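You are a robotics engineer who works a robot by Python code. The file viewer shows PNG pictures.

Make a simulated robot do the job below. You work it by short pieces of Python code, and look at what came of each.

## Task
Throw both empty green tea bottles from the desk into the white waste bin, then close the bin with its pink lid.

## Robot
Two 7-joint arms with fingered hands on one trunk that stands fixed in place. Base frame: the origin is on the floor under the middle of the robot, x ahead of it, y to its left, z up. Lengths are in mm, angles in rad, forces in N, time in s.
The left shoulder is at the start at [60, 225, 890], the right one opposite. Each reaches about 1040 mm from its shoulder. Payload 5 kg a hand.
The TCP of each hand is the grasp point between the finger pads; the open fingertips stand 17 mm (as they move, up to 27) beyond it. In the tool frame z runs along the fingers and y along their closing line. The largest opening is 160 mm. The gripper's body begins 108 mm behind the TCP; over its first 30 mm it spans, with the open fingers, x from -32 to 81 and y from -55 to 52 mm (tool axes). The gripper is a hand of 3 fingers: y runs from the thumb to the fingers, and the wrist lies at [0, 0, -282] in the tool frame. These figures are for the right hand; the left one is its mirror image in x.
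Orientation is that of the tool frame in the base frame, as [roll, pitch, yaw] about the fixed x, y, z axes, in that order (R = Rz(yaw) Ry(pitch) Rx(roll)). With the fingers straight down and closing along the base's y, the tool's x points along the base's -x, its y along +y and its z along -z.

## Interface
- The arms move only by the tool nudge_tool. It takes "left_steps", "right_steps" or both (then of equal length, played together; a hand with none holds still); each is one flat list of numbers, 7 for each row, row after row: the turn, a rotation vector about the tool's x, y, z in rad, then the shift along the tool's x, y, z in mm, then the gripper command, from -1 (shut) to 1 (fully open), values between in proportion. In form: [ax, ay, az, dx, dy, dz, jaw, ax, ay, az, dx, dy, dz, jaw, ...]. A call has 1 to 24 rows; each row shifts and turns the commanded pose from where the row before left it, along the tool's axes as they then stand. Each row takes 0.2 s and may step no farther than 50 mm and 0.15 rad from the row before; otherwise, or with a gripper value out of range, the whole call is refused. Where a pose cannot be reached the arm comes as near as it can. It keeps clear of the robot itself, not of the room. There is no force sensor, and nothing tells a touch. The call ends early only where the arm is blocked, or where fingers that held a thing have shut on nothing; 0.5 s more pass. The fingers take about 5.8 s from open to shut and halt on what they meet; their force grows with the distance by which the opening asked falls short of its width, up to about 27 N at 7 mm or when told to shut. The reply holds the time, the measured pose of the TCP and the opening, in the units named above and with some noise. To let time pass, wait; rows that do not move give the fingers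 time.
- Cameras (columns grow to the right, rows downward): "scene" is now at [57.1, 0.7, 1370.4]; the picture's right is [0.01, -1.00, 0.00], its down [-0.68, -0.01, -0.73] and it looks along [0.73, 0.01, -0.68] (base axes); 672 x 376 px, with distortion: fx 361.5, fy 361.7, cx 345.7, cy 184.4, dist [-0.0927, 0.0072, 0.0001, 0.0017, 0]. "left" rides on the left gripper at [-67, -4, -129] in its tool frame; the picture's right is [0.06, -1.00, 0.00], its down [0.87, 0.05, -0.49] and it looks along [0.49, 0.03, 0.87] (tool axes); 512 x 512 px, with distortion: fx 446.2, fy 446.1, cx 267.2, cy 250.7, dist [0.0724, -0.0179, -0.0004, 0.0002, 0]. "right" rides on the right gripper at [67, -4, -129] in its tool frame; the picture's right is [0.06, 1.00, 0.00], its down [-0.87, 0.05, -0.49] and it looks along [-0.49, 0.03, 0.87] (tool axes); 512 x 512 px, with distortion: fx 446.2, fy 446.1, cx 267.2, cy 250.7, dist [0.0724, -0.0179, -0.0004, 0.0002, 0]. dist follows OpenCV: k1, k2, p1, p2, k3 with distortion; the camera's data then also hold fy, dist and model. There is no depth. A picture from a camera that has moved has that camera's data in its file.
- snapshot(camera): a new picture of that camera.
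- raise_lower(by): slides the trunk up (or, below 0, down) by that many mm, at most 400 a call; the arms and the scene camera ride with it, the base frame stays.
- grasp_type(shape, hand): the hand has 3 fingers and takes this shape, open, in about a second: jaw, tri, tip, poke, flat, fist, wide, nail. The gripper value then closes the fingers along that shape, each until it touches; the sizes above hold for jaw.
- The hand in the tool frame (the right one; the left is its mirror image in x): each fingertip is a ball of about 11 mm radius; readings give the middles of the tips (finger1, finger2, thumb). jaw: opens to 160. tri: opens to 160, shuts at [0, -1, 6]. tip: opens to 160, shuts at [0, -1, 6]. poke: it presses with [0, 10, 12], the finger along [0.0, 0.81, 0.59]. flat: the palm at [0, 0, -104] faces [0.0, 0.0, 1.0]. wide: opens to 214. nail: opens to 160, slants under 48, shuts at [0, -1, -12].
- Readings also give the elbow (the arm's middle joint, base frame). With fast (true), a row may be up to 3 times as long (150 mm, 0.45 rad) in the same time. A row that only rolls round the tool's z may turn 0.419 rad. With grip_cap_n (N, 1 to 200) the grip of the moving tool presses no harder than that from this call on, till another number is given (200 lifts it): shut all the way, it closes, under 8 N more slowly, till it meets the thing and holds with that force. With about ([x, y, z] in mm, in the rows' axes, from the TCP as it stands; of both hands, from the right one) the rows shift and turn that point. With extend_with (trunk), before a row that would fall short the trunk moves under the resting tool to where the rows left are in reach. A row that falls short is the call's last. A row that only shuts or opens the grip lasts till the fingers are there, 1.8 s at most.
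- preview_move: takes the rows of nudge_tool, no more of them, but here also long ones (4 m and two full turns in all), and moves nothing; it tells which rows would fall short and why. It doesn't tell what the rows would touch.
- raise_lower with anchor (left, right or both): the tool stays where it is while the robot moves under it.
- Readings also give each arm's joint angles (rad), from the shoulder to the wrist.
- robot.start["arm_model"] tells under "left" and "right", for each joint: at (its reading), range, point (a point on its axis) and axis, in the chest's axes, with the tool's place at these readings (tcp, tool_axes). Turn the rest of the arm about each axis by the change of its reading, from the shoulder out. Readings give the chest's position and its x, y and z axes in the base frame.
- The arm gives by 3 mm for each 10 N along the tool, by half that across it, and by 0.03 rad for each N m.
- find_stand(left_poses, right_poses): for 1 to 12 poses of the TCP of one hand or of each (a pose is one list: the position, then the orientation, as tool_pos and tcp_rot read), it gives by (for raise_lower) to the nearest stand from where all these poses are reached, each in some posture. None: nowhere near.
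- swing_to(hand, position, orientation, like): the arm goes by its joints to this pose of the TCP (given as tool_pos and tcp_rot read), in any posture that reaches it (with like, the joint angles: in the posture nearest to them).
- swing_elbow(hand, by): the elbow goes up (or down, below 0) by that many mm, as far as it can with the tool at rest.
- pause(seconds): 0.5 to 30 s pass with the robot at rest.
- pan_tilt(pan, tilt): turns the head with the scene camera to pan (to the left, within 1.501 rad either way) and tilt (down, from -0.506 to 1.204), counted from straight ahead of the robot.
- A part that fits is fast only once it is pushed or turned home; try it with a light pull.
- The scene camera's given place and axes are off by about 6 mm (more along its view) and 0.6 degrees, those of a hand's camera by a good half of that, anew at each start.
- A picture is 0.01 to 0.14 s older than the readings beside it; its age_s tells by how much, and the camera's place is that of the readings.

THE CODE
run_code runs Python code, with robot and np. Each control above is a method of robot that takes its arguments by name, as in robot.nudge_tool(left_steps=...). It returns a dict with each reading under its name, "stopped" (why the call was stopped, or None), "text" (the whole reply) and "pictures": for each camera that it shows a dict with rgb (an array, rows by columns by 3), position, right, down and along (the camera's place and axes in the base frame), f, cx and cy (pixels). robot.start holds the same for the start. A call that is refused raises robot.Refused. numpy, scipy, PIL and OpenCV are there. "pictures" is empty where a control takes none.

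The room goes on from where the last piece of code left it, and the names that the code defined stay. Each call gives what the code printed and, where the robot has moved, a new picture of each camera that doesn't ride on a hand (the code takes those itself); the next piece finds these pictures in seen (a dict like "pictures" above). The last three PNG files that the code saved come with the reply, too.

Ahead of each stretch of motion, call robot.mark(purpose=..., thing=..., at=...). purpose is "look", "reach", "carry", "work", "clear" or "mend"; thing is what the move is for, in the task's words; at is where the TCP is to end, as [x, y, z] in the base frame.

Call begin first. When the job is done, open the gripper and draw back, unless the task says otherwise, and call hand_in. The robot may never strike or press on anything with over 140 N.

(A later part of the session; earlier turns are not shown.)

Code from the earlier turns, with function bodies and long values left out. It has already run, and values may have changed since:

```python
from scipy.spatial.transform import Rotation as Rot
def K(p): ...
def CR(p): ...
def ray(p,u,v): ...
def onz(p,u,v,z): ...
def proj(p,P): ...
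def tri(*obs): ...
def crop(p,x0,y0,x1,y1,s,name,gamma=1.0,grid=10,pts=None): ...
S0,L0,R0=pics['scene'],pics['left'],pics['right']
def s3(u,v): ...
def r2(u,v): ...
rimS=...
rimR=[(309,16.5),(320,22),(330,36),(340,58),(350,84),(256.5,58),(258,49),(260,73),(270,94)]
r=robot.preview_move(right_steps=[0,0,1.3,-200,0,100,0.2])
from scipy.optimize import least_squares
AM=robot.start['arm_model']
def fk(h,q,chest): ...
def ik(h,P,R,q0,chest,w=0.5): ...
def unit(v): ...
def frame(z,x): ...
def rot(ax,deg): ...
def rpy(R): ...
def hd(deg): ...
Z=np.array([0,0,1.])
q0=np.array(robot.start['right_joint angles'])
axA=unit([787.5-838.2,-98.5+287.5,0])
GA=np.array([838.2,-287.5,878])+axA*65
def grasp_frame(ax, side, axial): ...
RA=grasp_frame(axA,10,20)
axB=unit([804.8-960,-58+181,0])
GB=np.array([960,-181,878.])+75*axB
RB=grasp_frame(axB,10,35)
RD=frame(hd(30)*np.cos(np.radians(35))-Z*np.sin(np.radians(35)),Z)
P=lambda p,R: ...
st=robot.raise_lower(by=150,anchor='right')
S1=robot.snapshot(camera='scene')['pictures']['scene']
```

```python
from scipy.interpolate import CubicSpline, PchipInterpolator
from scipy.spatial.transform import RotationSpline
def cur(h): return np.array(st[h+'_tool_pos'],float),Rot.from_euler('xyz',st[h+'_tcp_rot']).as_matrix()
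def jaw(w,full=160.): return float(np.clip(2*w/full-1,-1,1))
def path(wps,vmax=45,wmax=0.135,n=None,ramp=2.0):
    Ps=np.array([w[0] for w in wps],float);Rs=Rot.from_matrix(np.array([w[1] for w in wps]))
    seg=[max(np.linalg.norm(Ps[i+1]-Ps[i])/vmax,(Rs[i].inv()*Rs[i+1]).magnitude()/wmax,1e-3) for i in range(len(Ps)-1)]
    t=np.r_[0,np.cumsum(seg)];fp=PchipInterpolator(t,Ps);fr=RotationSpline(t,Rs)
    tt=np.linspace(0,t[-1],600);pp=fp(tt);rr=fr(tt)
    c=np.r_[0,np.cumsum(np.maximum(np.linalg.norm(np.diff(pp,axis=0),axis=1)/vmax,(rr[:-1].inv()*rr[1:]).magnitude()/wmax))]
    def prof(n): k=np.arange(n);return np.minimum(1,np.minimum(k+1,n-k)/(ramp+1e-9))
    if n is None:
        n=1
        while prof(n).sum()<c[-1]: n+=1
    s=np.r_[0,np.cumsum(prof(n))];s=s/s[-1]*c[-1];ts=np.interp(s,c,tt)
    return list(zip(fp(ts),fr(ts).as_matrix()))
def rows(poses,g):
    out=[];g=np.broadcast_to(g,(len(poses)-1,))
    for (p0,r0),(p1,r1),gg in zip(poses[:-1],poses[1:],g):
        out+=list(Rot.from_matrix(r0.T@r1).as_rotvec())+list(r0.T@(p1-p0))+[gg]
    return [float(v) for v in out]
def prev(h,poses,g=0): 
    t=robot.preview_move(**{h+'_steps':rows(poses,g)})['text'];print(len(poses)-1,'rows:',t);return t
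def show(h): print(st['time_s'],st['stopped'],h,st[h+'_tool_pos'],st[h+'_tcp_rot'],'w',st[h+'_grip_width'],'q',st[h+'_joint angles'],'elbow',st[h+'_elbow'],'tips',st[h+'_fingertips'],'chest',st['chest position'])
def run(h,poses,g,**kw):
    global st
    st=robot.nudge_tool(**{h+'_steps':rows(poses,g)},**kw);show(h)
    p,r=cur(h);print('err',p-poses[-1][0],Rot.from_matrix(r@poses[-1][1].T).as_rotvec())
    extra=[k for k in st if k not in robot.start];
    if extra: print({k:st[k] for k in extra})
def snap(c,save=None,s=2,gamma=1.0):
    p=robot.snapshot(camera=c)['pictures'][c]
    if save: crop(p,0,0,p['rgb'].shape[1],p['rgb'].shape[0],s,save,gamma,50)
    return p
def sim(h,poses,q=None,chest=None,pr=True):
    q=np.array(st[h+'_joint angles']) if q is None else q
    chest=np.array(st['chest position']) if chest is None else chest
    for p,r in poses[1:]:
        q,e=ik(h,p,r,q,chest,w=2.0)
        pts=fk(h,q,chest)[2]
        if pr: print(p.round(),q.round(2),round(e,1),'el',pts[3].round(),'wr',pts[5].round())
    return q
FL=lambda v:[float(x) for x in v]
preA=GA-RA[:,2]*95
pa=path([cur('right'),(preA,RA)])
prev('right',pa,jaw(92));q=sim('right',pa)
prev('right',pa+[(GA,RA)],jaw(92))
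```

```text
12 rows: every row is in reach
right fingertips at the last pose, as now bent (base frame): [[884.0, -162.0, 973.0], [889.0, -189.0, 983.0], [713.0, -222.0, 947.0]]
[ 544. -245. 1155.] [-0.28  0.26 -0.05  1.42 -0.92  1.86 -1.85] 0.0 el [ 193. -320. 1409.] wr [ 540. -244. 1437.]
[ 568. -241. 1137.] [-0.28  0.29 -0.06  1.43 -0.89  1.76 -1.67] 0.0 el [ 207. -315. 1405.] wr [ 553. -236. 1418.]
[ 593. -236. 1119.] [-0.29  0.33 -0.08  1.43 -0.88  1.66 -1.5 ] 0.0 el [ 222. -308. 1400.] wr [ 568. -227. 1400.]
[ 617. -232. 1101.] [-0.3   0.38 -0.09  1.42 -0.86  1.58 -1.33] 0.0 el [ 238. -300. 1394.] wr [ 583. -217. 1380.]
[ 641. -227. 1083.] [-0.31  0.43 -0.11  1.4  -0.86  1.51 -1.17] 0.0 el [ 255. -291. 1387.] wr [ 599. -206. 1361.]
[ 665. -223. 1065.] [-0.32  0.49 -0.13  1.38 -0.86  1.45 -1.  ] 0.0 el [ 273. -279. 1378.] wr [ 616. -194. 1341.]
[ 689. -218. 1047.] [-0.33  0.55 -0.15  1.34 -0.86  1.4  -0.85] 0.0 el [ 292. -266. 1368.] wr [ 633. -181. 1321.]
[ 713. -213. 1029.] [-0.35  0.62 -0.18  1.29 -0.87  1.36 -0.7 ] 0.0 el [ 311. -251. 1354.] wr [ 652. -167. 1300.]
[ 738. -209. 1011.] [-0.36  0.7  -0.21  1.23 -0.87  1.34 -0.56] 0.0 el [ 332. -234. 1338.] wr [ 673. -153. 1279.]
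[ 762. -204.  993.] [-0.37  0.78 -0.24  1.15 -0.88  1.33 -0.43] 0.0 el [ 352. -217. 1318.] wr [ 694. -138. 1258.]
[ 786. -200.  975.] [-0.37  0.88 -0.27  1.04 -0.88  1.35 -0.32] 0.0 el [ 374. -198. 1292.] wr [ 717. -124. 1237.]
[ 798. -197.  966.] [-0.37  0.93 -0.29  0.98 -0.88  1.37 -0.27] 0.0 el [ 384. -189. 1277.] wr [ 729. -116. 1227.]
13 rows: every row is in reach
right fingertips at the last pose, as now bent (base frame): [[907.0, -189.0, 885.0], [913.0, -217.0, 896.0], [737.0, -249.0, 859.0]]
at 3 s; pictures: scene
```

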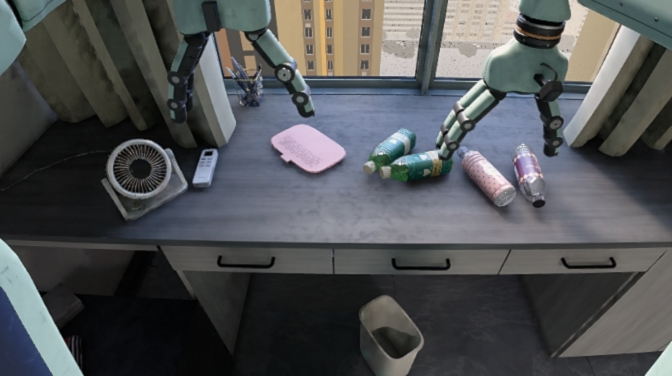

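```python
robot.mark(purpose='reach',thing='first green tea bottle',at=FL(GA))
run('right',pa,jaw(92))
R1=snap('right','a.png')
print(proj(R1,[GA,GB,[838.2,-287.5,878]]))
```

```text
5.5 None right [798.0, -196.9, 967.5] [2.958, 0.34, 1.764] w 92.0 q [-0.368, 0.932, -0.281, 0.97, -0.883, 1.382, -0.278] elbow [387.6, -191.2, 1276.4] tips [[15.1, 56.6, 5.8], [-15.6, 56.0, 5.6], [-0.4, -58.3, 4.9]] chest [-0.4, -0.1, 1039.9]
err [0.032 0.454 1.585] [ 0.003  0.002 -0.006]
{"right joints allow a turn about the tool's z of": [4.363, -2.793]}
[[266.275 143.748]
 [514.012  -5.119]
 [260.993 231.001]]
at 5 s; pictures: scene, a.png
```

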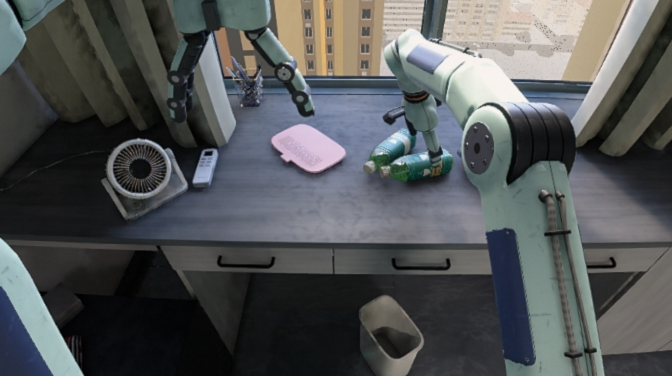

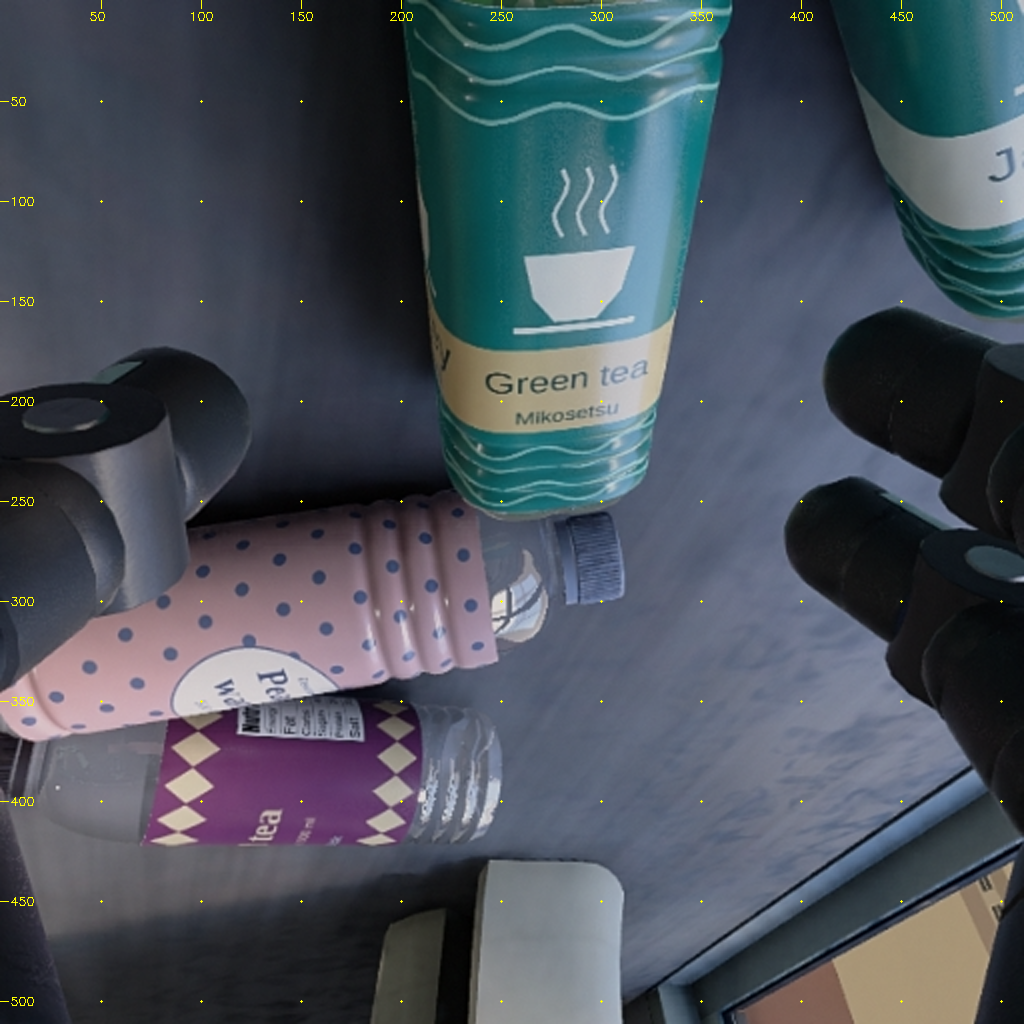

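```python
print(tri((R0,289.5,354),(R1,288,141)),tri((R0,289.5,354),(R1,288,141),(S0,431.5,107.5)))
print(tri((R0,368/2,745/2),(R1,297,278)))
print([onz(R1,u,v,879) for u,v in [(276.5,144),(281.5,50),(272.5,220)]])
```

```text
(array([ 821.001, -204.547,  903.478]), [0.1, 0.1]) (array([ 819.592, -202.74 ,  907.993]), [2.9, 1.0, 3.0])
(array([ 879.81 , -330.812,  879.146]), [1.1, 1.1])
[array([ 826.221, -223.136,  879.   ]), array([ 812.773, -177.505,  879.   ]), array([ 841.839, -276.078,  879.   ])]
at 5 s; pictures: none, as the robot has not moved
```

```python
GA2=np.array([826,-222.5,878])-4.5*RA[:,2]
pa=path([cur('right'),(GA2,RA)],vmax=25)
pa2=pa+[pa[-1],pa[-1]]
g=[jaw(92)]*(len(pa)-1)+[-1,-1]
robot.mark(purpose='reach',thing='first green tea bottle',at=FL(GA2))
run('right',pa2,g,grip_cap_n=12)
R2=snap('right','a.png')
```

```text
9.2 None right [826.9, -221.3, 882.3] [2.951, 0.35, 1.774] w 52.2 q [-0.279, 1.047, -0.269, 0.948, -0.855, 1.223, -0.22] elbow [414.3, -194.5, 1228.8] tips [[14.9, 34.9, 6.7], [-14.6, 37.1, 6.2], [-0.2, -37.1, 3.9]] chest [-0.5, -0.1, 1039.8]
err [ 2.008 -0.096  0.136] [-0.005 -0.006  0.006]
{"right joints allow a turn about the tool's z of": [4.014, -2.793]}
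at 9 s; pictures: scene, a.png
```

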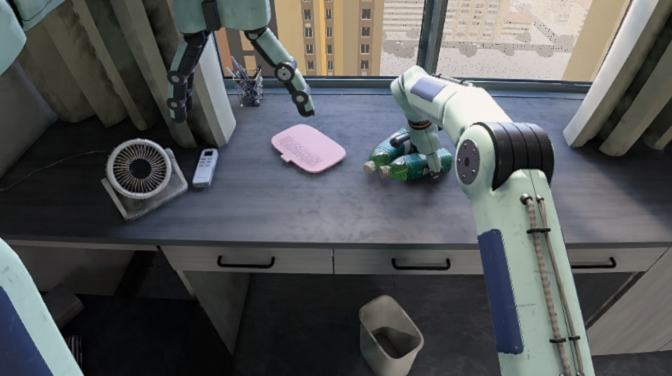

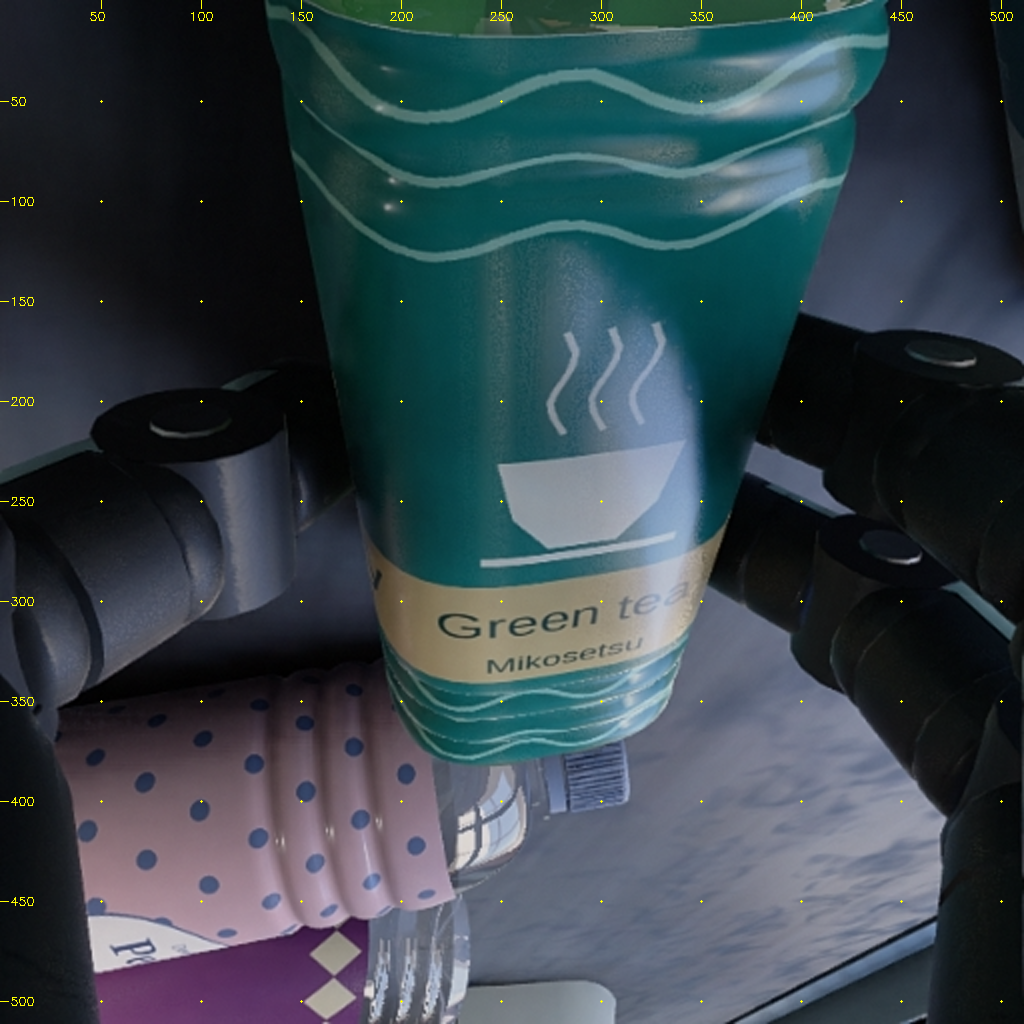

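```python
def sd_rr(xy,c,yaw,L,W,r):
    d=(np.atleast_2d(xy)[:,:2]-c)@np.array([[np.cos(yaw),-np.sin(yaw)],[np.sin(yaw),np.cos(yaw)]])
    q=np.abs(d)-[L/2-r,W/2-r];return np.linalg.norm(np.maximum(q,0),axis=1)+np.minimum(q.max(1),0)-r
def rr_pts(c,yaw,L,W,r,z,n=6,m=6):
    o=[]
    cs=[(1,1),(-1,1),(-1,-1),(1,-1)]
    for k,(sx,sy) in enumerate(cs):
        arc=[np.array([sx*(L/2-r)+r*np.cos(a),sy*(W/2-r)+r*np.sin(a)]) for a in np.linspace(k*np.pi/2,(k+1)*np.pi/2,n)]
        if o: o+=[o[-1]+(arc[0]-o[-1])*t for t in np.linspace(0,1,m+2)[1:-1]]
        o+=arc
    o+=[o[-1]+(o[0]-o[-1])*t for t in np.linspace(0,1,m+2)[1:-1]]
    o=np.array(o)@np.array([[np.cos(yaw),np.sin(yaw)],[-np.sin(yaw),np.cos(yaw)]])+c
    return np.c_[o,np.full(len(o),z)]
rimL=[(425,18.5),(431,22.5),(438,24),(446,22),(460,13.5),(478,1)]
obs=[(S0,u,v) for u,v in rimS]+[(R0,u,v) for u,v in rimR]+[(L0,u,v) for u,v in rimL]
def f(x): return sd_rr(np.array([onz(*o,x[6]) for o in obs]),x[:2],*x[2:6])
s=least_squares(f,[627,-150,0.6,235,160,35,295]);print(s.x,np.degrees(s.x[2]),f(s.x).std());BIN=s.x
# clearance model
def boxd(P,lo,hi):
    q=np.maximum(np.array(lo)-P,P-np.array(hi));return np.linalg.norm(np.maximum(q,0),axis=1)+np.minimum(q.max(1),0)
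BOX={'top':([572,-900,822],[1400,1200,850]),'drawer':([566,-900,678],[1300,520,830]),'base':([-400,-260,0],[275,260,300]),'side':([595,440,0],[1300,520,680])}
def body(h,p,r,q,chest,held=None,half=60):
    sx=1 if h=='right' else -1
    S=[([0,y,z],30) for y in(-half,half) for z in(-10,-50)]+[([0,y,-130],40) for y in(-25,25)]+[([70*sx,0,-135],28)]+[([0,0,z],45) for z in(-180,-230)]+[([0,0,-282],60)]
    if held: S+=held
    C=[p+r@np.array(c,float) for c,_ in S];Rr=[a for _,a in S]
    pts=fk(h,q,chest)[2]
    for t in np.linspace(0,1,6): C.append(pts[3]*(1-t)+pts[5]*t);Rr.append(60)
    return np.array(C),np.array(Rr)
def check(h,poses,held=None,q=None,chest=None,half=60):
    q=np.array(st[h+'_joint angles']) if q is None else q
    chest=np.array(st['chest position']) if chest is None else chest
    B=dict(BOX);B['chest']=(chest+[-200,-260,-330],chest+[190,260,-130])
    for p,r in poses[1:]:
        q,e=ik(h,p,r,q,chest,w=2.0);pts=fk(h,q,chest)[2];C,Rr=body(h,p,r,q,chest,held,half)
        print(p.round(),q.round(2),round(e,1),'el',pts[3].round(),'wr',pts[5].round(),{k:int((boxd(C,*b)-Rr).min()) for k,b in B.items() if (boxd(C,*b)-Rr).min()<120})
    return q
def aim(head,pitch): return frame(hd(head)*np.cos(np.radians(pitch))-Z*np.sin(np.radians(pitch)),Z)
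p0,r0=cur('right');aT=r0.T@axA
heldA=[(np.array([0,0,5])+aT*t,30) for t in(-40,0,40,75)]+[(np.array([0,0,5])+aT*125,18)]
wps=[(p0,r0),(p0+[-25,-5,65],r0),([640,-250,965],aim(85,62)),([440,-290,900],aim(70,55)),([425,-280,680],aim(58,42)),([470,-245,490],aim(45,35)),([570,-190,420],aim(35,33))]
pa=path(wps,vmax=49,wmax=0.14);prev('right',pa[:25],-1);q=check('right',pa,heldA)
```

```text
[ 630.628 -152.682    0.565  238.166  156.282   41.216  292.775] 32.357420838764625 2.0367198132309405
24 rows: every row is in reach
right fingertips at the last pose, as now bent (base frame): [[581.0, -219.0, 438.0], [569.0, -231.0, 413.0], [530.0, -167.0, 427.0]]
[ 820. -223.  906.] [-0.3   1.01 -0.27  0.96 -0.86  1.25 -0.24] 0.0 el [ 407. -199. 1243.] wr [ 749. -140. 1165.] {'top': 20, 'drawer': 40}
[ 800. -227.  948.] [-0.33  0.91 -0.28  1.04 -0.87  1.29 -0.26] 0.0 el [ 386. -206. 1277.] wr [ 729. -145. 1208.] {'top': 63, 'drawer': 83}
[ 768. -232.  956.] [-0.28  0.81 -0.23  1.13 -0.79  1.29 -0.29] 0.0 el [ 367. -236. 1301.] wr [ 711. -181. 1227.] {'top': 65, 'drawer': 85}
[ 747. -235.  959.] [-0.21  0.76 -0.18  1.17 -0.7   1.32 -0.34] 0.0 el [ 358. -263. 1309.] wr [ 703. -218. 1237.] {'top': 63, 'drawer': 83}
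[ 728. -237.  962.] [-0.14  0.71 -0.13  1.2  -0.6   1.34 -0.39] 0.0 el [ 349. -288. 1314.] wr [ 695. -255. 1241.] {'top': 61, 'drawer': 81}
[ 708. -240.  963.] [-0.06  0.67 -0.09  1.24 -0.5   1.36 -0.43] 0.0 el [ 339. -312. 1317.] wr [ 686. -292. 1239.] {'top': 58, 'drawer': 78}
[ 686. -243.  964.] [ 0.02  0.63 -0.05  1.3  -0.4   1.37 -0.47] 0.0 el [ 327. -335. 1321.] wr [ 671. -328. 1232.] {'top': 54, 'drawer': 74}
[ 658. -247.  965.] [ 0.1   0.57 -0.02  1.39 -0.28  1.36 -0.51] 0.0 el [ 309. -358. 1328.] wr [ 647. -364. 1221.] {'top': 52, 'drawer': 72}
[ 617. -254.  963.] [ 0.18  0.48 -0.01  1.55 -0.15  1.3  -0.53] 0.0 el [ 276. -379. 1344.] wr [ 603. -396. 1206.] {'top': 48, 'drawer': 68}
[ 570. -264.  956.] [ 0.24  0.38 -0.02  1.74 -0.06  1.2  -0.56] 0.0 el [ 238. -389. 1363.] wr [ 549. -414. 1193.] {'top': 40, 'drawer': 59}
[ 524. -273.  944.] [ 0.28  0.28 -0.03  1.92  0.02  1.1  -0.59] 0.0 el [ 201. -394. 1378.] wr [ 495. -426. 1179.] {'top': 49, 'drawer': 61}
[ 479. -283.  929.] [ 0.34  0.2  -0.06  2.08  0.1   1.   -0.65] 0.0 el [ 169. -396. 1389.] wr [ 440. -435. 1163.] {'top': 63, 'drawer': 80}
[ 440. -290.  901.] [ 0.41  0.15 -0.09  2.24  0.23  0.87 -0.75] 0.0 el [ 148. -399. 1393.] wr [ 386. -442. 1132.] {'top': 67, 'drawer': 76}
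[ 433. -289.  853.] [ 0.52  0.23 -0.06  2.32  0.49  0.73 -0.96] 0.0 el [ 172. -419. 1375.] wr [ 362. -447. 1076.] {'top': 57, 'drawer': 56}
[ 429. -287.  805.] [ 0.66  0.36  0.    2.35  0.72  0.64 -1.21] 0.0 el [ 201. -451. 1343.] wr [ 347. -451. 1019.] {'top': 62, 'drawer': 56}
[ 427. -285.  757.] [ 0.8   0.51  0.08  2.35  0.94  0.58 -1.47] 0.0 el [ 222. -491. 1296.] wr [ 334. -455.  961.] {'top': 81, 'drawer': 59}
[ 425. -282.  708.] [ 0.92  0.67  0.15  2.32  1.12  0.54 -1.7 ] 0.0 el [ 233. -530. 1239.] wr [ 321. -457.  902.] {'top': 101, 'drawer': 62}
[ 426. -278.  660.] [ 1.01  0.83  0.18  2.27  1.26  0.53 -1.91] 0.0 el [ 236. -562. 1176.] wr [ 309. -457.  844.] {'top': 110, 'drawer': 65}
[ 431. -272.  612.] [ 1.07  0.99  0.2   2.19  1.38  0.54 -2.08] 0.0 el [ 238. -579. 1113.] wr [ 303. -451.  788.] {'drawer': 78}
[ 442. -265.  565.] [ 1.09  1.13  0.21  2.1   1.48  0.57 -2.21] 0.0 el [ 241. -585. 1054.] wr [ 301. -440.  735.] {'drawer': 80}
[ 456. -254.  520.] [ 1.1   1.27  0.21  2.    1.56  0.6  -2.31] 0.0 el [ 245. -581.  998.] wr [ 303. -424.  685.] {'drawer': 75}
[ 478. -240.  479.] [ 1.09  1.4   0.22  1.9   1.66  0.65 -2.4 ] 0.0 el [ 252. -567.  947.] wr [ 310. -400.  639.] {'drawer': 84}
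[ 511. -221.  449.] [ 1.05  1.51  0.24  1.8   1.76  0.68 -2.46] 0.0 el [ 268. -545.  910.] wr [ 332. -371.  606.] {'drawer': 95}
[ 550. -201.  428.] [ 0.99  1.59  0.27  1.69  1.86  0.7  -2.49] 0.0 el [ 289. -518.  883.] wr [ 361. -341.  583.] {'drawer': 111}
[ 570. -190.  420.] [ 0.95  1.63  0.29  1.64  1.9   0.71 -2.49] 0.0 el [ 299. -503.  872.] wr [ 376. -326.  574.] {'drawer': 110}
at 9 s; pictures: scene
```

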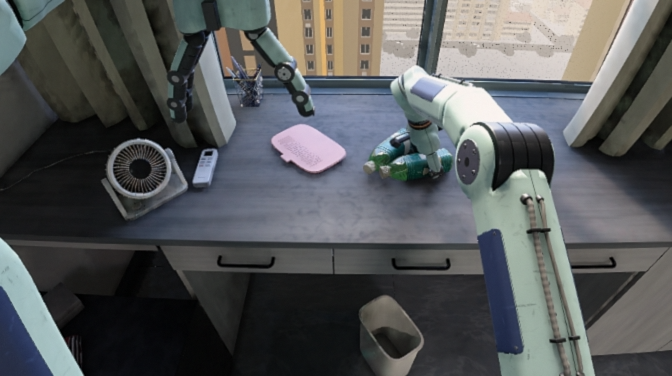

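```python
wps=[(p0,r0),(p0+[-22,0,70],r0),([640,-225,980],aim(88,66)),([445,-270,900],aim(70,55)),([425,-275,680],aim(58,42)),([465,-250,505],aim(45,35)),([550,-203,435],aim(33,33))]
pa=path(wps,vmax=49.5,wmax=0.147);t=prev('right',pa[:25],-1);print(len(pa)-1)
if len(pa)<=25 and 'every row' in t:
    robot.mark(purpose='carry',thing='first green tea bottle',at=[660,-134,340])
    run('right',pa,-1)
    R3=snap('right','a.png',gamma=0.7)
```

```text
24 rows: every row is in reach
right fingertips at the last pose, as now bent (base frame): [[580.0, -224.0, 445.0], [567.0, -234.0, 420.0], [532.0, -169.0, 434.0]]
24
14.6 None right [550.4, -200.5, 435.3] [-3.134, -0.997, 0.572] w 51.8 q [0.904, 1.571, 0.185, 1.742, 1.92, 0.871, -2.52] elbow [313.5, -504.0, 898.5] tips [[14.9, 34.9, 6.7], [-14.9, 35.8, 6.1], [-0.2, -37.1, 3.9]] chest [-0.6, -0.2, 1039.8]
err [0.4 2.5 0.3] [0.005 0.    0.002]
{"right joints allow a turn about the tool's z of": [6.283, -1.222]}
at 15 s; pictures: scene, a.png
```

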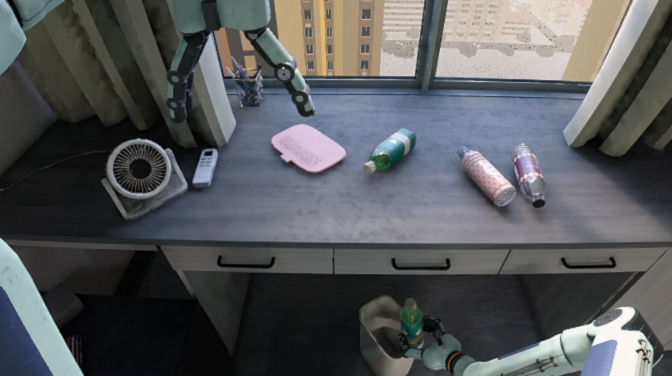

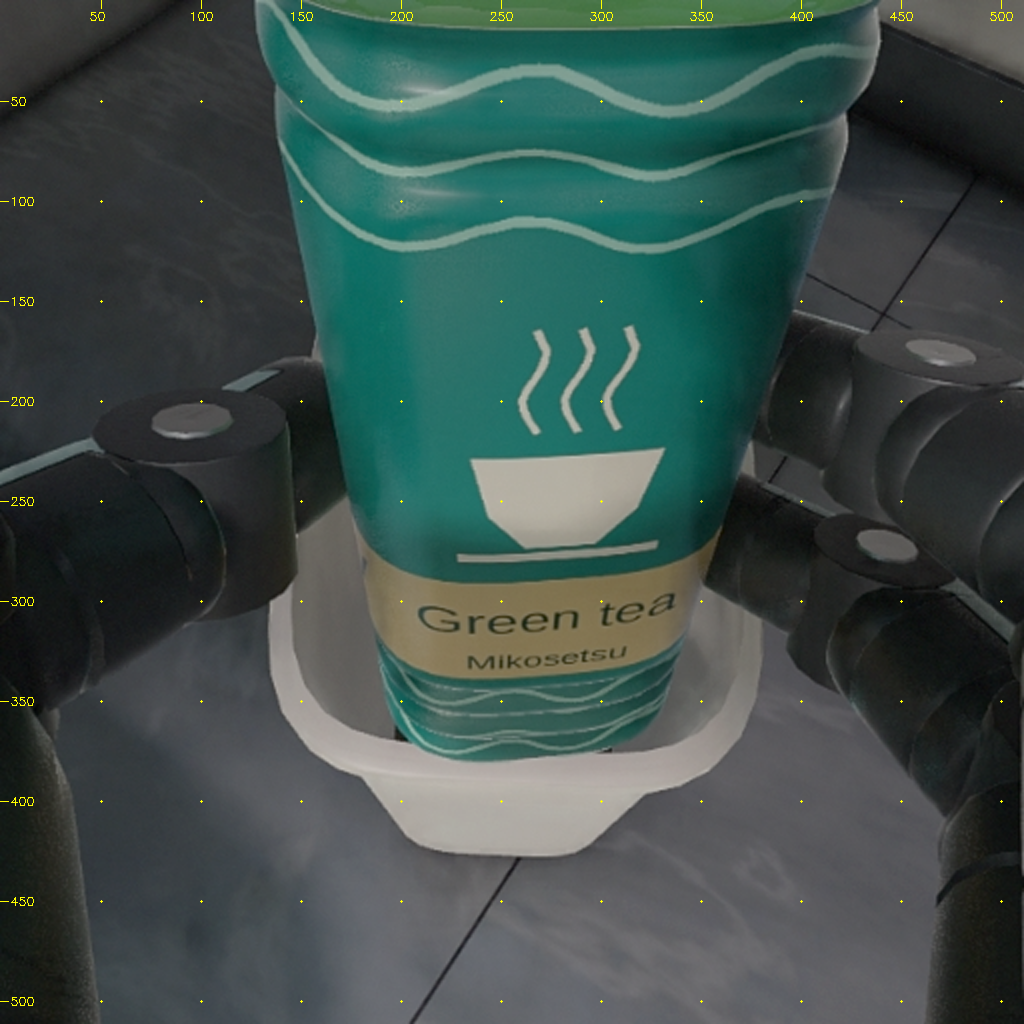

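```python
S2=seen['scene']
crop(R3,100,150,420,440,3,'a.png',0.7,20,pts=rr_pts(BIN[:2],*BIN[2:7]))
crop(S2,350,115,430,185,10,'b.png',1,10)
```

```text
at 15 s; pictures: a.png, b.png
```

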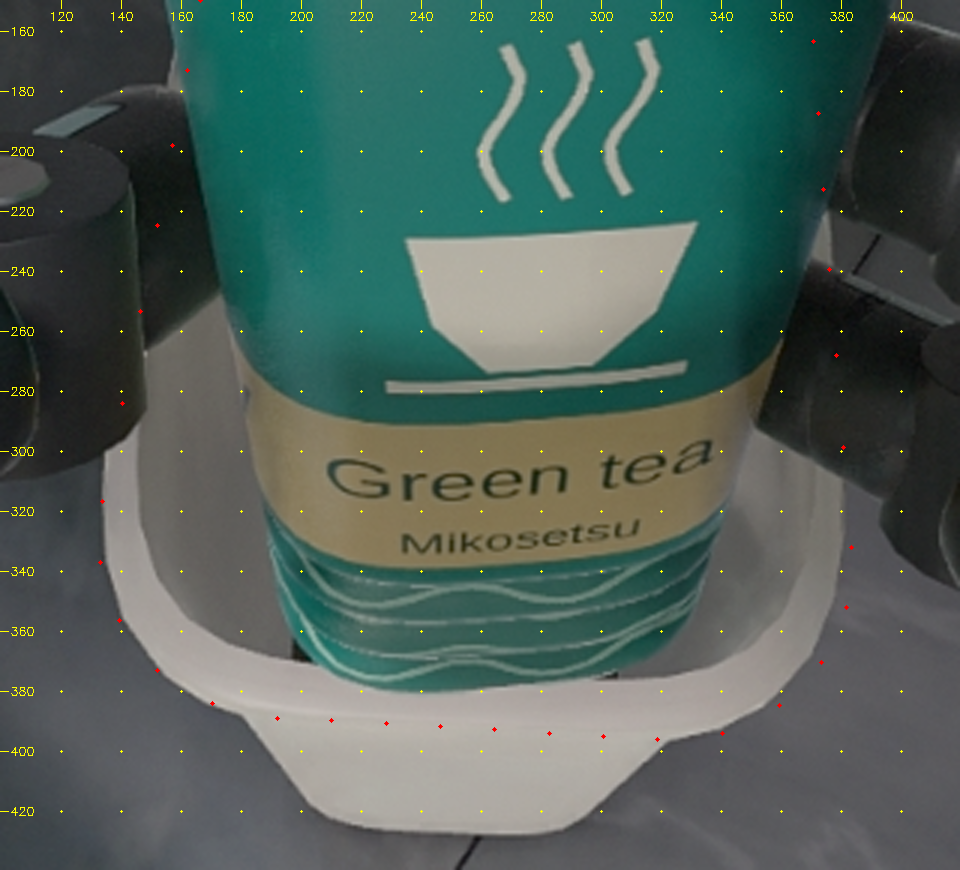

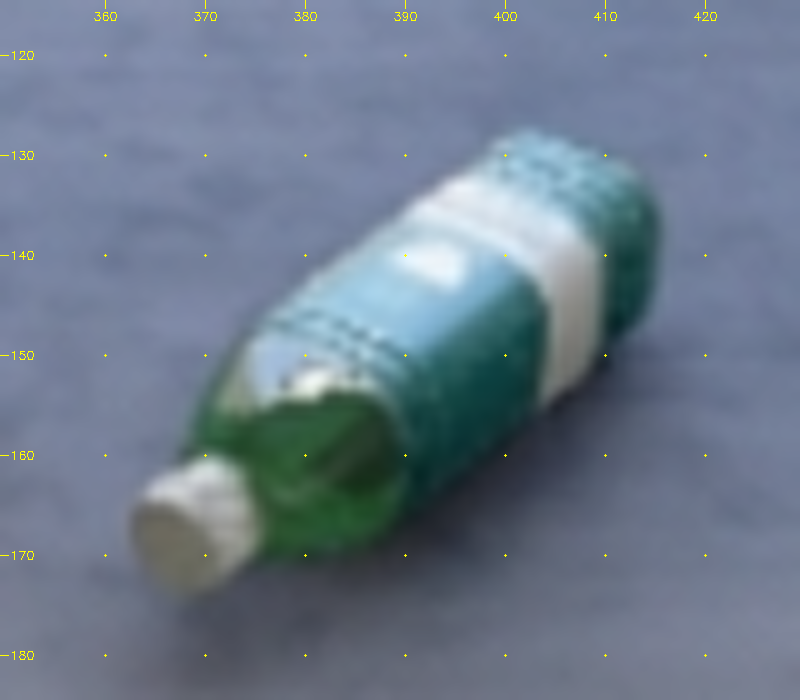

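```python
BC=np.r_[BIN[:2],0];BA=hd(np.degrees(BIN[2]))
DA=BC+38*BA+[0,0,337];RDA=aim(32.5,32)
pa=path([cur('right'),(DA-28*BA+[0,0,62],RDA),(DA,RDA)],vmax=32);t=prev('right',pa,-1)
if 'every row' in t:
    robot.mark(purpose='carry',thing='first green tea bottle',at=FL(DA))
    run('right',pa+[pa[-1]],[-1]*(len(pa)-1)+[jaw(90)])
    R4=snap('right','a.png',gamma=0.7)
```

```text
7 rows: every row is in reach
right fingertips at the last pose, as now bent (base frame): [[692.0, -156.0, 347.0], [679.0, -166.0, 321.0], [645.0, -101.0, 335.0]]
17.5 None right [661.8, -132.9, 337.2] [-3.14, -1.007, 0.565] w 88.0 q [0.702, 1.913, 0.264, 1.112, 1.85, 0.677, -2.159] elbow [345.9, -382.4, 804.3] tips [[14.7, 55.8, 5.5], [-14.3, 55.0, 5.6], [0.3, -57.4, 4.9]] chest [-0.1, 0.9, 1041.2]
err [-0.928 -0.556  0.2  ] [-0.002  0.005 -0.001]
{"right joints allow a turn about the tool's z of": [5.411, -1.222]}
at 18 s; pictures: scene, a.png
```

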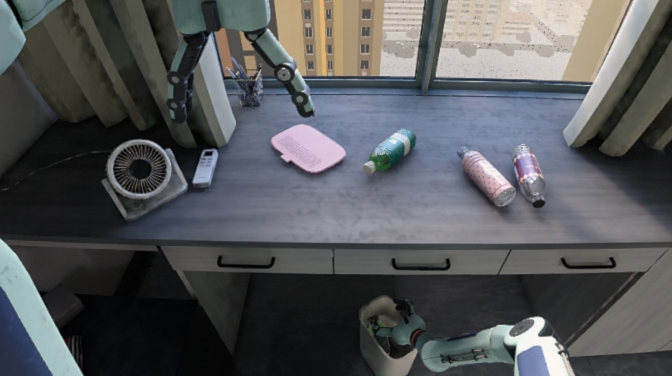

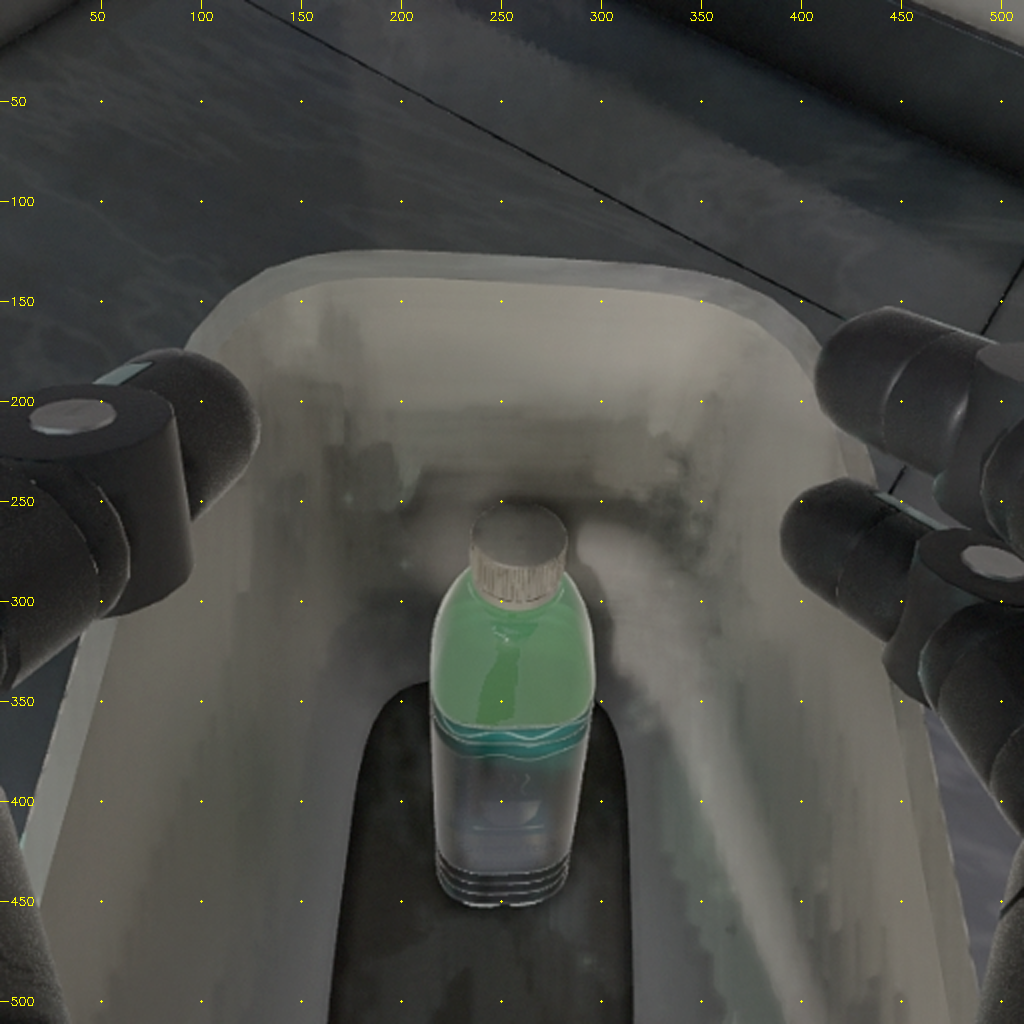

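```python
print(tri((S2,392.5,141),(R0,348,399.5)),tri((S2,369,167),r2(826,672)), onz(R0,348,399.5,904),onz(*r2(826,672),876))
axB=hd(139.2);GB=np.array([895,-132,875.5]);RB=grasp_frame(axB,9,30);preB=GB-95*RB[:,2]
wps=[cur('right'),([560,-195,425],aim(38,38)),([462,-255,600],aim(55,50)),([460,-262,830],aim(78,66)),([590,-225,965],aim(105,88)),(preB,RB)]
pa=path(wps,vmax=49.5,wmax=0.147,ramp=1.5);t=prev('right',pa[:25],jaw(90));print(len(pa)-1);q=check('right',pa,half=70)
```

```text
(array([ 890.52 , -126.269,  904.784]), [2.1, 2.1]) (array([807.076, -57.173, 878.674]), [1.7, 1.7]) [ 888.486 -127.158  904.   ] [807.31  -57.117 876.   ]
23 rows: every row is in reach
right fingertips at the last pose, as now bent (base frame): [[877.0, -63.0, 954.0], [895.0, -82.0, 969.0], [813.0, -156.0, 944.0]]
23
[ 638. -148.  354.] [ 0.74  1.83  0.24  1.26  1.89  0.7  -2.24] 0.0 el [ 346. -409.  825.] wr [ 442. -278.  509.] {'drawer': 108}
[ 603. -169.  381.] [ 0.78  1.71  0.2   1.46  1.93  0.73 -2.34] 0.0 el [ 345. -446.  861.] wr [ 415. -301.  544.] {'drawer': 119}
[ 571. -189.  413.] [ 0.8   1.59  0.16  1.63  1.96  0.75 -2.41] 0.0 el [ 344. -474.  901.] wr [ 392. -324.  583.] {'drawer': 108}
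[ 541. -206.  448.] [ 0.81  1.46  0.13  1.79  1.97  0.74 -2.44] 0.0 el [ 342. -497.  947.] wr [ 374. -346.  627.] {'drawer': 86}
[ 513. -223.  484.] [ 0.81  1.33  0.1   1.93  1.96  0.7  -2.45] 0.0 el [ 338. -513.  996.] wr [ 360. -366.  673.] {'drawer': 77}
[ 487. -238.  523.] [ 0.81  1.2   0.08  2.05  1.93  0.64 -2.42] 0.0 el [ 330. -523. 1048.] wr [ 350. -385.  721.] {'drawer': 83}
[ 467. -250.  566.] [ 0.8   1.06  0.08  2.15  1.89  0.53 -2.34] 0.0 el [ 319. -526. 1105.] wr [ 349. -399.  775.] {'drawer': 68}
[ 462. -256.  615.] [ 0.79  0.91  0.13  2.21  1.78  0.37 -2.16] 0.0 el [ 304. -521. 1164.] wr [ 364. -404.  834.] {'top': 111, 'drawer': 37}
[ 461. -258.  664.] [ 0.66  0.76  0.07  2.25  1.45  0.34 -1.76] 0.1 el [ 301. -488. 1227.] wr [ 380. -403.  891.] {'top': 94, 'drawer': 17}
[ 461. -260.  713.] [ 0.42  0.62 -0.12  2.27  1.09  0.43 -1.4 ] 0.0 el [ 299. -435. 1289.] wr [ 396. -400.  949.] {'top': 59, 'drawer': 14}
[ 460. -261.  762.] [ 0.19  0.51 -0.32  2.27  0.78  0.53 -1.11] 0.0 el [ 280. -389. 1336.] wr [ 412. -394. 1006.] {'top': 27, 'drawer': 11}
[ 460. -262.  811.] [-0.05  0.41 -0.48  2.24  0.46  0.64 -0.86] 0.0 el [ 252. -354. 1372.] wr [ 429. -381. 1065.] {'top': 15, 'drawer': 9}
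[ 465. -261.  857.] [-0.26  0.35 -0.6   2.17  0.16  0.77 -0.66] 0.0 el [ 227. -330. 1393.] wr [ 452. -360. 1120.] {'top': 11, 'drawer': 17}
[ 489. -254.  899.] [-0.4   0.34 -0.64  2.05 -0.06  0.94 -0.55] 0.0 el [ 220. -309. 1402.] wr [ 489. -331. 1170.] {'top': 29, 'drawer': 48}
[ 523. -245.  933.] [-0.49  0.39 -0.64  1.9  -0.21  1.09 -0.53] 0.0 el [ 230. -287. 1402.] wr [ 529. -299. 1210.] {'top': 62, 'drawer': 82}
[ 563. -234.  959.] [-0.54  0.47 -0.63  1.74 -0.32  1.22 -0.57] 0.0 el [ 250. -261. 1395.] wr [ 570. -261. 1239.] {'top': 88, 'drawer': 108}
[ 602. -221.  965.] [-0.56  0.55 -0.62  1.62 -0.38  1.25 -0.61] 0.0 el [ 273. -234. 1384.] wr [ 601. -223. 1247.] {'top': 95, 'drawer': 115}
[ 643. -206.  965.] [-0.58  0.64 -0.61  1.52 -0.43  1.22 -0.63] 0.0 el [ 292. -209. 1371.] wr [ 624. -186. 1245.] {'top': 92, 'drawer': 112}
[ 688. -187.  964.] [-0.6   0.72 -0.6   1.43 -0.46  1.17 -0.64] 0.0 el [ 310. -186. 1356.] wr [ 644. -151. 1240.] {'top': 89, 'drawer': 109}
[ 732. -167.  963.] [-0.6   0.79 -0.59  1.34 -0.48  1.11 -0.64] 0.0 el [ 327. -164. 1338.] wr [ 663. -119. 1232.] {'top': 85, 'drawer': 105}
[ 777. -146.  962.] [-0.6   0.88 -0.58  1.23 -0.5   1.05 -0.65] 0.0 el [ 344. -145. 1316.] wr [ 682.  -91. 1221.] {'top': 81, 'drawer': 101}
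[ 821. -125.  959.] [-0.58  0.97 -0.57  1.11 -0.52  1.01 -0.67] 0.0 el [ 363. -128. 1289.] wr [ 704.  -65. 1208.] {'top': 76, 'drawer': 96}
[ 851. -111.  957.] [-0.57  1.04 -0.57  1.   -0.54  1.   -0.69] 0.0 el [ 377. -117. 1266.] wr [ 719.  -48. 1198.] {'top': 74, 'drawer': 94}
at 18 s; pictures: scene
```

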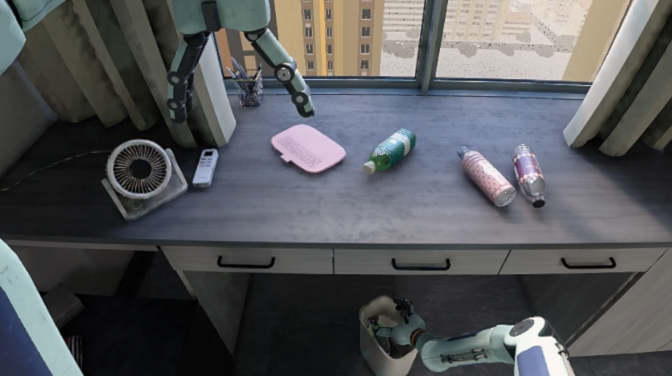

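```python
wps=[cur('right'),([560,-195,420],aim(35,34)),([430,-265,600],aim(54,40)),([428,-265,830],aim(74,55)),([560,-228,955],aim(100,80)),(preB,RB)]
pa=path(wps,vmax=49.5,wmax=0.147,ramp=1.5);t=prev('right',pa[:25],jaw(90));print(len(pa)-1);q=check('right',pa,half=70)
```

```text
24 rows: every row is in reach
right fingertips at the last pose, as now bent (base frame): [[851.0, -78.0, 955.0], [868.0, -98.0, 968.0], [782.0, -166.0, 944.0]]
25
[ 638. -148.  353.] [ 0.75  1.84  0.24  1.25  1.88  0.71 -2.24] 0.0 el [ 343. -409.  820.] wr [ 439. -276.  505.] {'drawer': 111}
[ 605. -169.  379.] [ 0.8   1.74  0.21  1.44  1.91  0.77 -2.36] 0.0 el [ 336. -446.  849.] wr [ 408. -298.  533.] {}
[ 572. -188.  408.] [ 0.85  1.64  0.18  1.61  1.91  0.81 -2.43] 0.0 el [ 328. -478.  879.] wr [ 379. -320.  565.] {'drawer': 119}
[ 541. -206.  439.] [ 0.89  1.53  0.16  1.75  1.88  0.82 -2.47] 0.0 el [ 318. -506.  913.] wr [ 354. -344.  599.] {'drawer': 105}
[ 509. -223.  470.] [ 0.93  1.43  0.13  1.87  1.82  0.81 -2.47] 0.0 el [ 305. -531.  948.] wr [ 331. -369.  633.] {'drawer': 104}
[ 478. -240.  503.] [ 0.96  1.32  0.11  1.98  1.74  0.78 -2.44] 0.0 el [ 292. -550.  988.] wr [ 312. -395.  669.] {'drawer': 114}
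[ 451. -254.  539.] [ 0.97  1.2   0.08  2.08  1.64  0.74 -2.37] 0.0 el [ 281. -561. 1035.] wr [ 299. -418.  710.] {'drawer': 111}
[ 432. -264.  581.] [ 0.95  1.06  0.06  2.16  1.52  0.69 -2.26] 0.0 el [ 277. -561. 1092.] wr [ 298. -436.  759.] {'drawer': 91}
[ 430. -265.  629.] [ 0.88  0.91  0.04  2.23  1.41  0.64 -2.09] 0.0 el [ 280. -543. 1154.] wr [ 313. -442.  815.] {'drawer': 62}
[ 429. -265.  677.] [ 0.78  0.76  0.    2.29  1.27  0.62 -1.89] 0.0 el [ 277. -516. 1215.] wr [ 328. -443.  871.] {'top': 119, 'drawer': 49}
[ 428. -265.  724.] [ 0.66  0.62 -0.06  2.32  1.09  0.62 -1.66] 0.0 el [ 268. -482. 1272.] wr [ 343. -441.  927.] {'top': 84, 'drawer': 47}
[ 428. -265.  772.] [ 0.5   0.47 -0.15  2.34  0.86  0.65 -1.4 ] 0.0 el [ 248. -443. 1323.] wr [ 359. -435.  985.] {'top': 61, 'drawer': 45}
[ 428. -265.  820.] [ 0.31  0.34 -0.25  2.32  0.56  0.7  -1.1 ] 0.0 el [ 219. -407. 1364.] wr [ 378. -424. 1047.] {'top': 48, 'drawer': 42}
[ 436. -263.  861.] [ 0.13  0.26 -0.31  2.25  0.25  0.78 -0.81] 0.0 el [ 195. -382. 1387.] wr [ 408. -404. 1103.] {'top': 41, 'drawer': 44}
[ 462. -256.  899.] [-0.02  0.24 -0.32  2.13  0.    0.91 -0.61] 0.0 el [ 192. -363. 1396.] wr [ 452. -376. 1154.] {'top': 40, 'drawer': 54}
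[ 497. -247.  930.] [-0.14  0.28 -0.32  1.98 -0.18  1.05 -0.51] 0.0 el [ 207. -345. 1397.] wr [ 499. -341. 1195.] {'top': 58, 'drawer': 78}
[ 535. -236.  950.] [-0.22  0.35 -0.31  1.83 -0.32  1.17 -0.48] 0.0 el [ 232. -323. 1393.] wr [ 544. -303. 1223.] {'top': 79, 'drawer': 99}
[ 571. -225.  955.] [-0.29  0.43 -0.31  1.72 -0.43  1.22 -0.49] 0.0 el [ 258. -300. 1385.] wr [ 578. -265. 1234.] {'top': 85, 'drawer': 105}
[ 608. -212.  956.] [-0.34  0.51 -0.31  1.62 -0.51  1.22 -0.49] 0.0 el [ 280. -276. 1375.] wr [ 604. -226. 1237.] {'top': 87, 'drawer': 105}
[ 648. -197.  956.] [-0.39  0.59 -0.32  1.53 -0.58  1.2  -0.49] 0.0 el [ 300. -252. 1365.] wr [ 625. -189. 1237.] {'top': 81, 'drawer': 101}
[ 690. -180.  956.] [-0.42  0.67 -0.32  1.44 -0.63  1.16 -0.5 ] 0.0 el [ 317. -228. 1352.] wr [ 644. -155. 1233.] {'top': 79, 'drawer': 99}
[ 734. -162.  957.] [-0.45  0.75 -0.33  1.35 -0.68  1.11 -0.5 ] 0.0 el [ 335. -204. 1336.] wr [ 663. -122. 1226.] {'top': 76, 'drawer': 96}
[ 778. -143.  957.] [-0.47  0.83 -0.33  1.24 -0.73  1.07 -0.52] 0.0 el [ 353. -181. 1316.] wr [ 682.  -92. 1217.] {'top': 75, 'drawer': 95}
[ 822. -124.  957.] [-0.48  0.93 -0.34  1.11 -0.77  1.05 -0.55] 0.0 el [ 371. -159. 1290.] wr [ 704.  -65. 1206.] {'top': 74, 'drawer': 94}
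[ 851. -111.  957.] [-0.48  1.   -0.34  1.   -0.79  1.05 -0.59] 0.0 el [ 384. -145. 1268.] wr [ 719.  -48. 1198.] {'top': 74, 'drawer': 94}
at 18 s; pictures: scene
```

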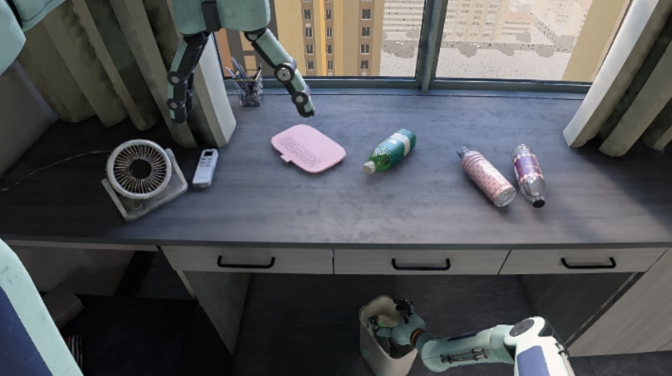

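```python
GB=np.array([896,-132.5,875.5]);preB=GB-95*RB[:,2]
wps[-1]=(preB+[-32,-10,15],RB)
pa=path(wps,vmax=49.7,wmax=0.148,ramp=1.5);t=prev('right',pa[:25],jaw(90));print(len(pa)-1)
if len(pa)<=25 and 'every row' in t:
    robot.mark(purpose='reach',thing='second green tea bottle',at=FL(GB))
    run('right',pa,jaw(90))
    R5=snap('right','a.png');print(proj(R5,[GB,GB+60*axB,GB-60*axB]))
```

```text
24 rows: every row is in reach
right fingertips at the last pose, as now bent (base frame): [[846.0, -73.0, 969.0], [864.0, -92.0, 984.0], [783.0, -166.0, 959.0]]
24
22.9 None right [816.7, -122.3, 971.9] [2.958, 0.513, 2.334] w 88.9 q [-0.464, 0.871, -0.251, 1.189, -0.934, 1.023, -0.464] elbow [361.5, -172.7, 1305.9] tips [[14.7, 55.8, 5.5], [-15.6, 56.2, 5.5], [0.3, -57.4, 4.9]] chest [0.5, 0.5, 1040.0]
err [-2.933 -1.095  0.14 ] [ 0.004  0.001 -0.004]
{"right joints allow a turn about the tool's z of": [4.712, -2.618]}
[[316.407 148.668]
 [336.078  53.882]
 [303.684 210.401]]
at 23 s; pictures: scene, a.png
```

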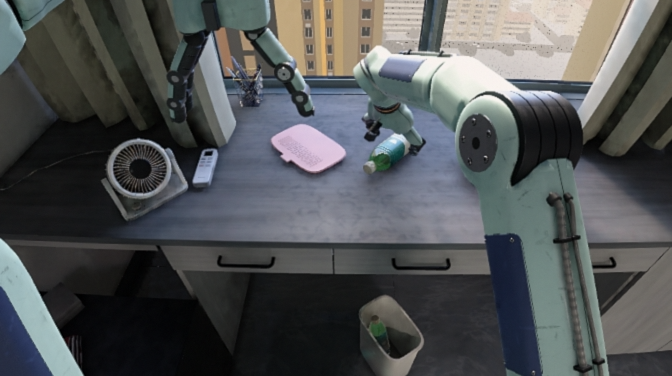

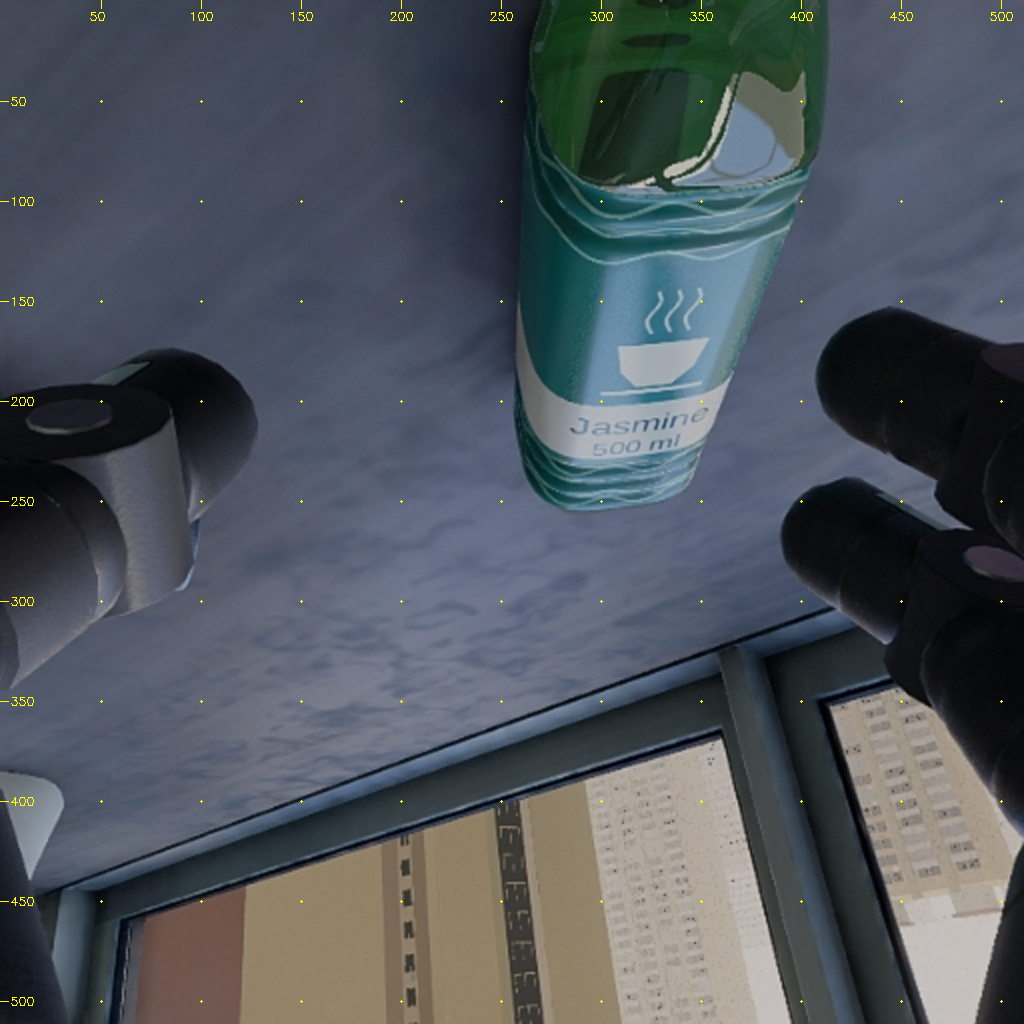

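```python
print(tri((R0,348,399.5),(R5,330,181)))
GB2=GB+1.5*RB[:,1]-4.5*RB[:,2]+[0,0,1]
pa=path([cur('right'),(GB2-62*RB[:,2],RB),(GB2,RB)],vmax=26)
robot.mark(purpose='reach',thing='second green tea bottle',at=FL(GB2))
run('right',pa+[pa[-1]]*2,[jaw(90)]*(len(pa)-1)+[-1,-1],grip_cap_n=12)
R6=snap('right','a.png')
```

```text
(array([ 889.351, -126.993,  904.845]), [1.2, 1.2])
26.7 None right [895.6, -129.4, 881.5] [2.957, 0.523, 2.343] w 51.4 q [-0.326, 1.168, -0.216, 0.813, -0.894, 1.028, -0.578] elbow [428.3, -158.8, 1195.5] tips [[15.6, 35.3, 6.0], [-14.8, 38.0, 5.8], [0.1, -37.9, 5.1]] chest [0.5, 0.4, 1040.0]
err [0.734 0.97  0.916] [-0.002 -0.007  0.005]
{"right joints allow a turn about the tool's z of": [4.189, -2.443]}
at 27 s; pictures: scene, a.png
```

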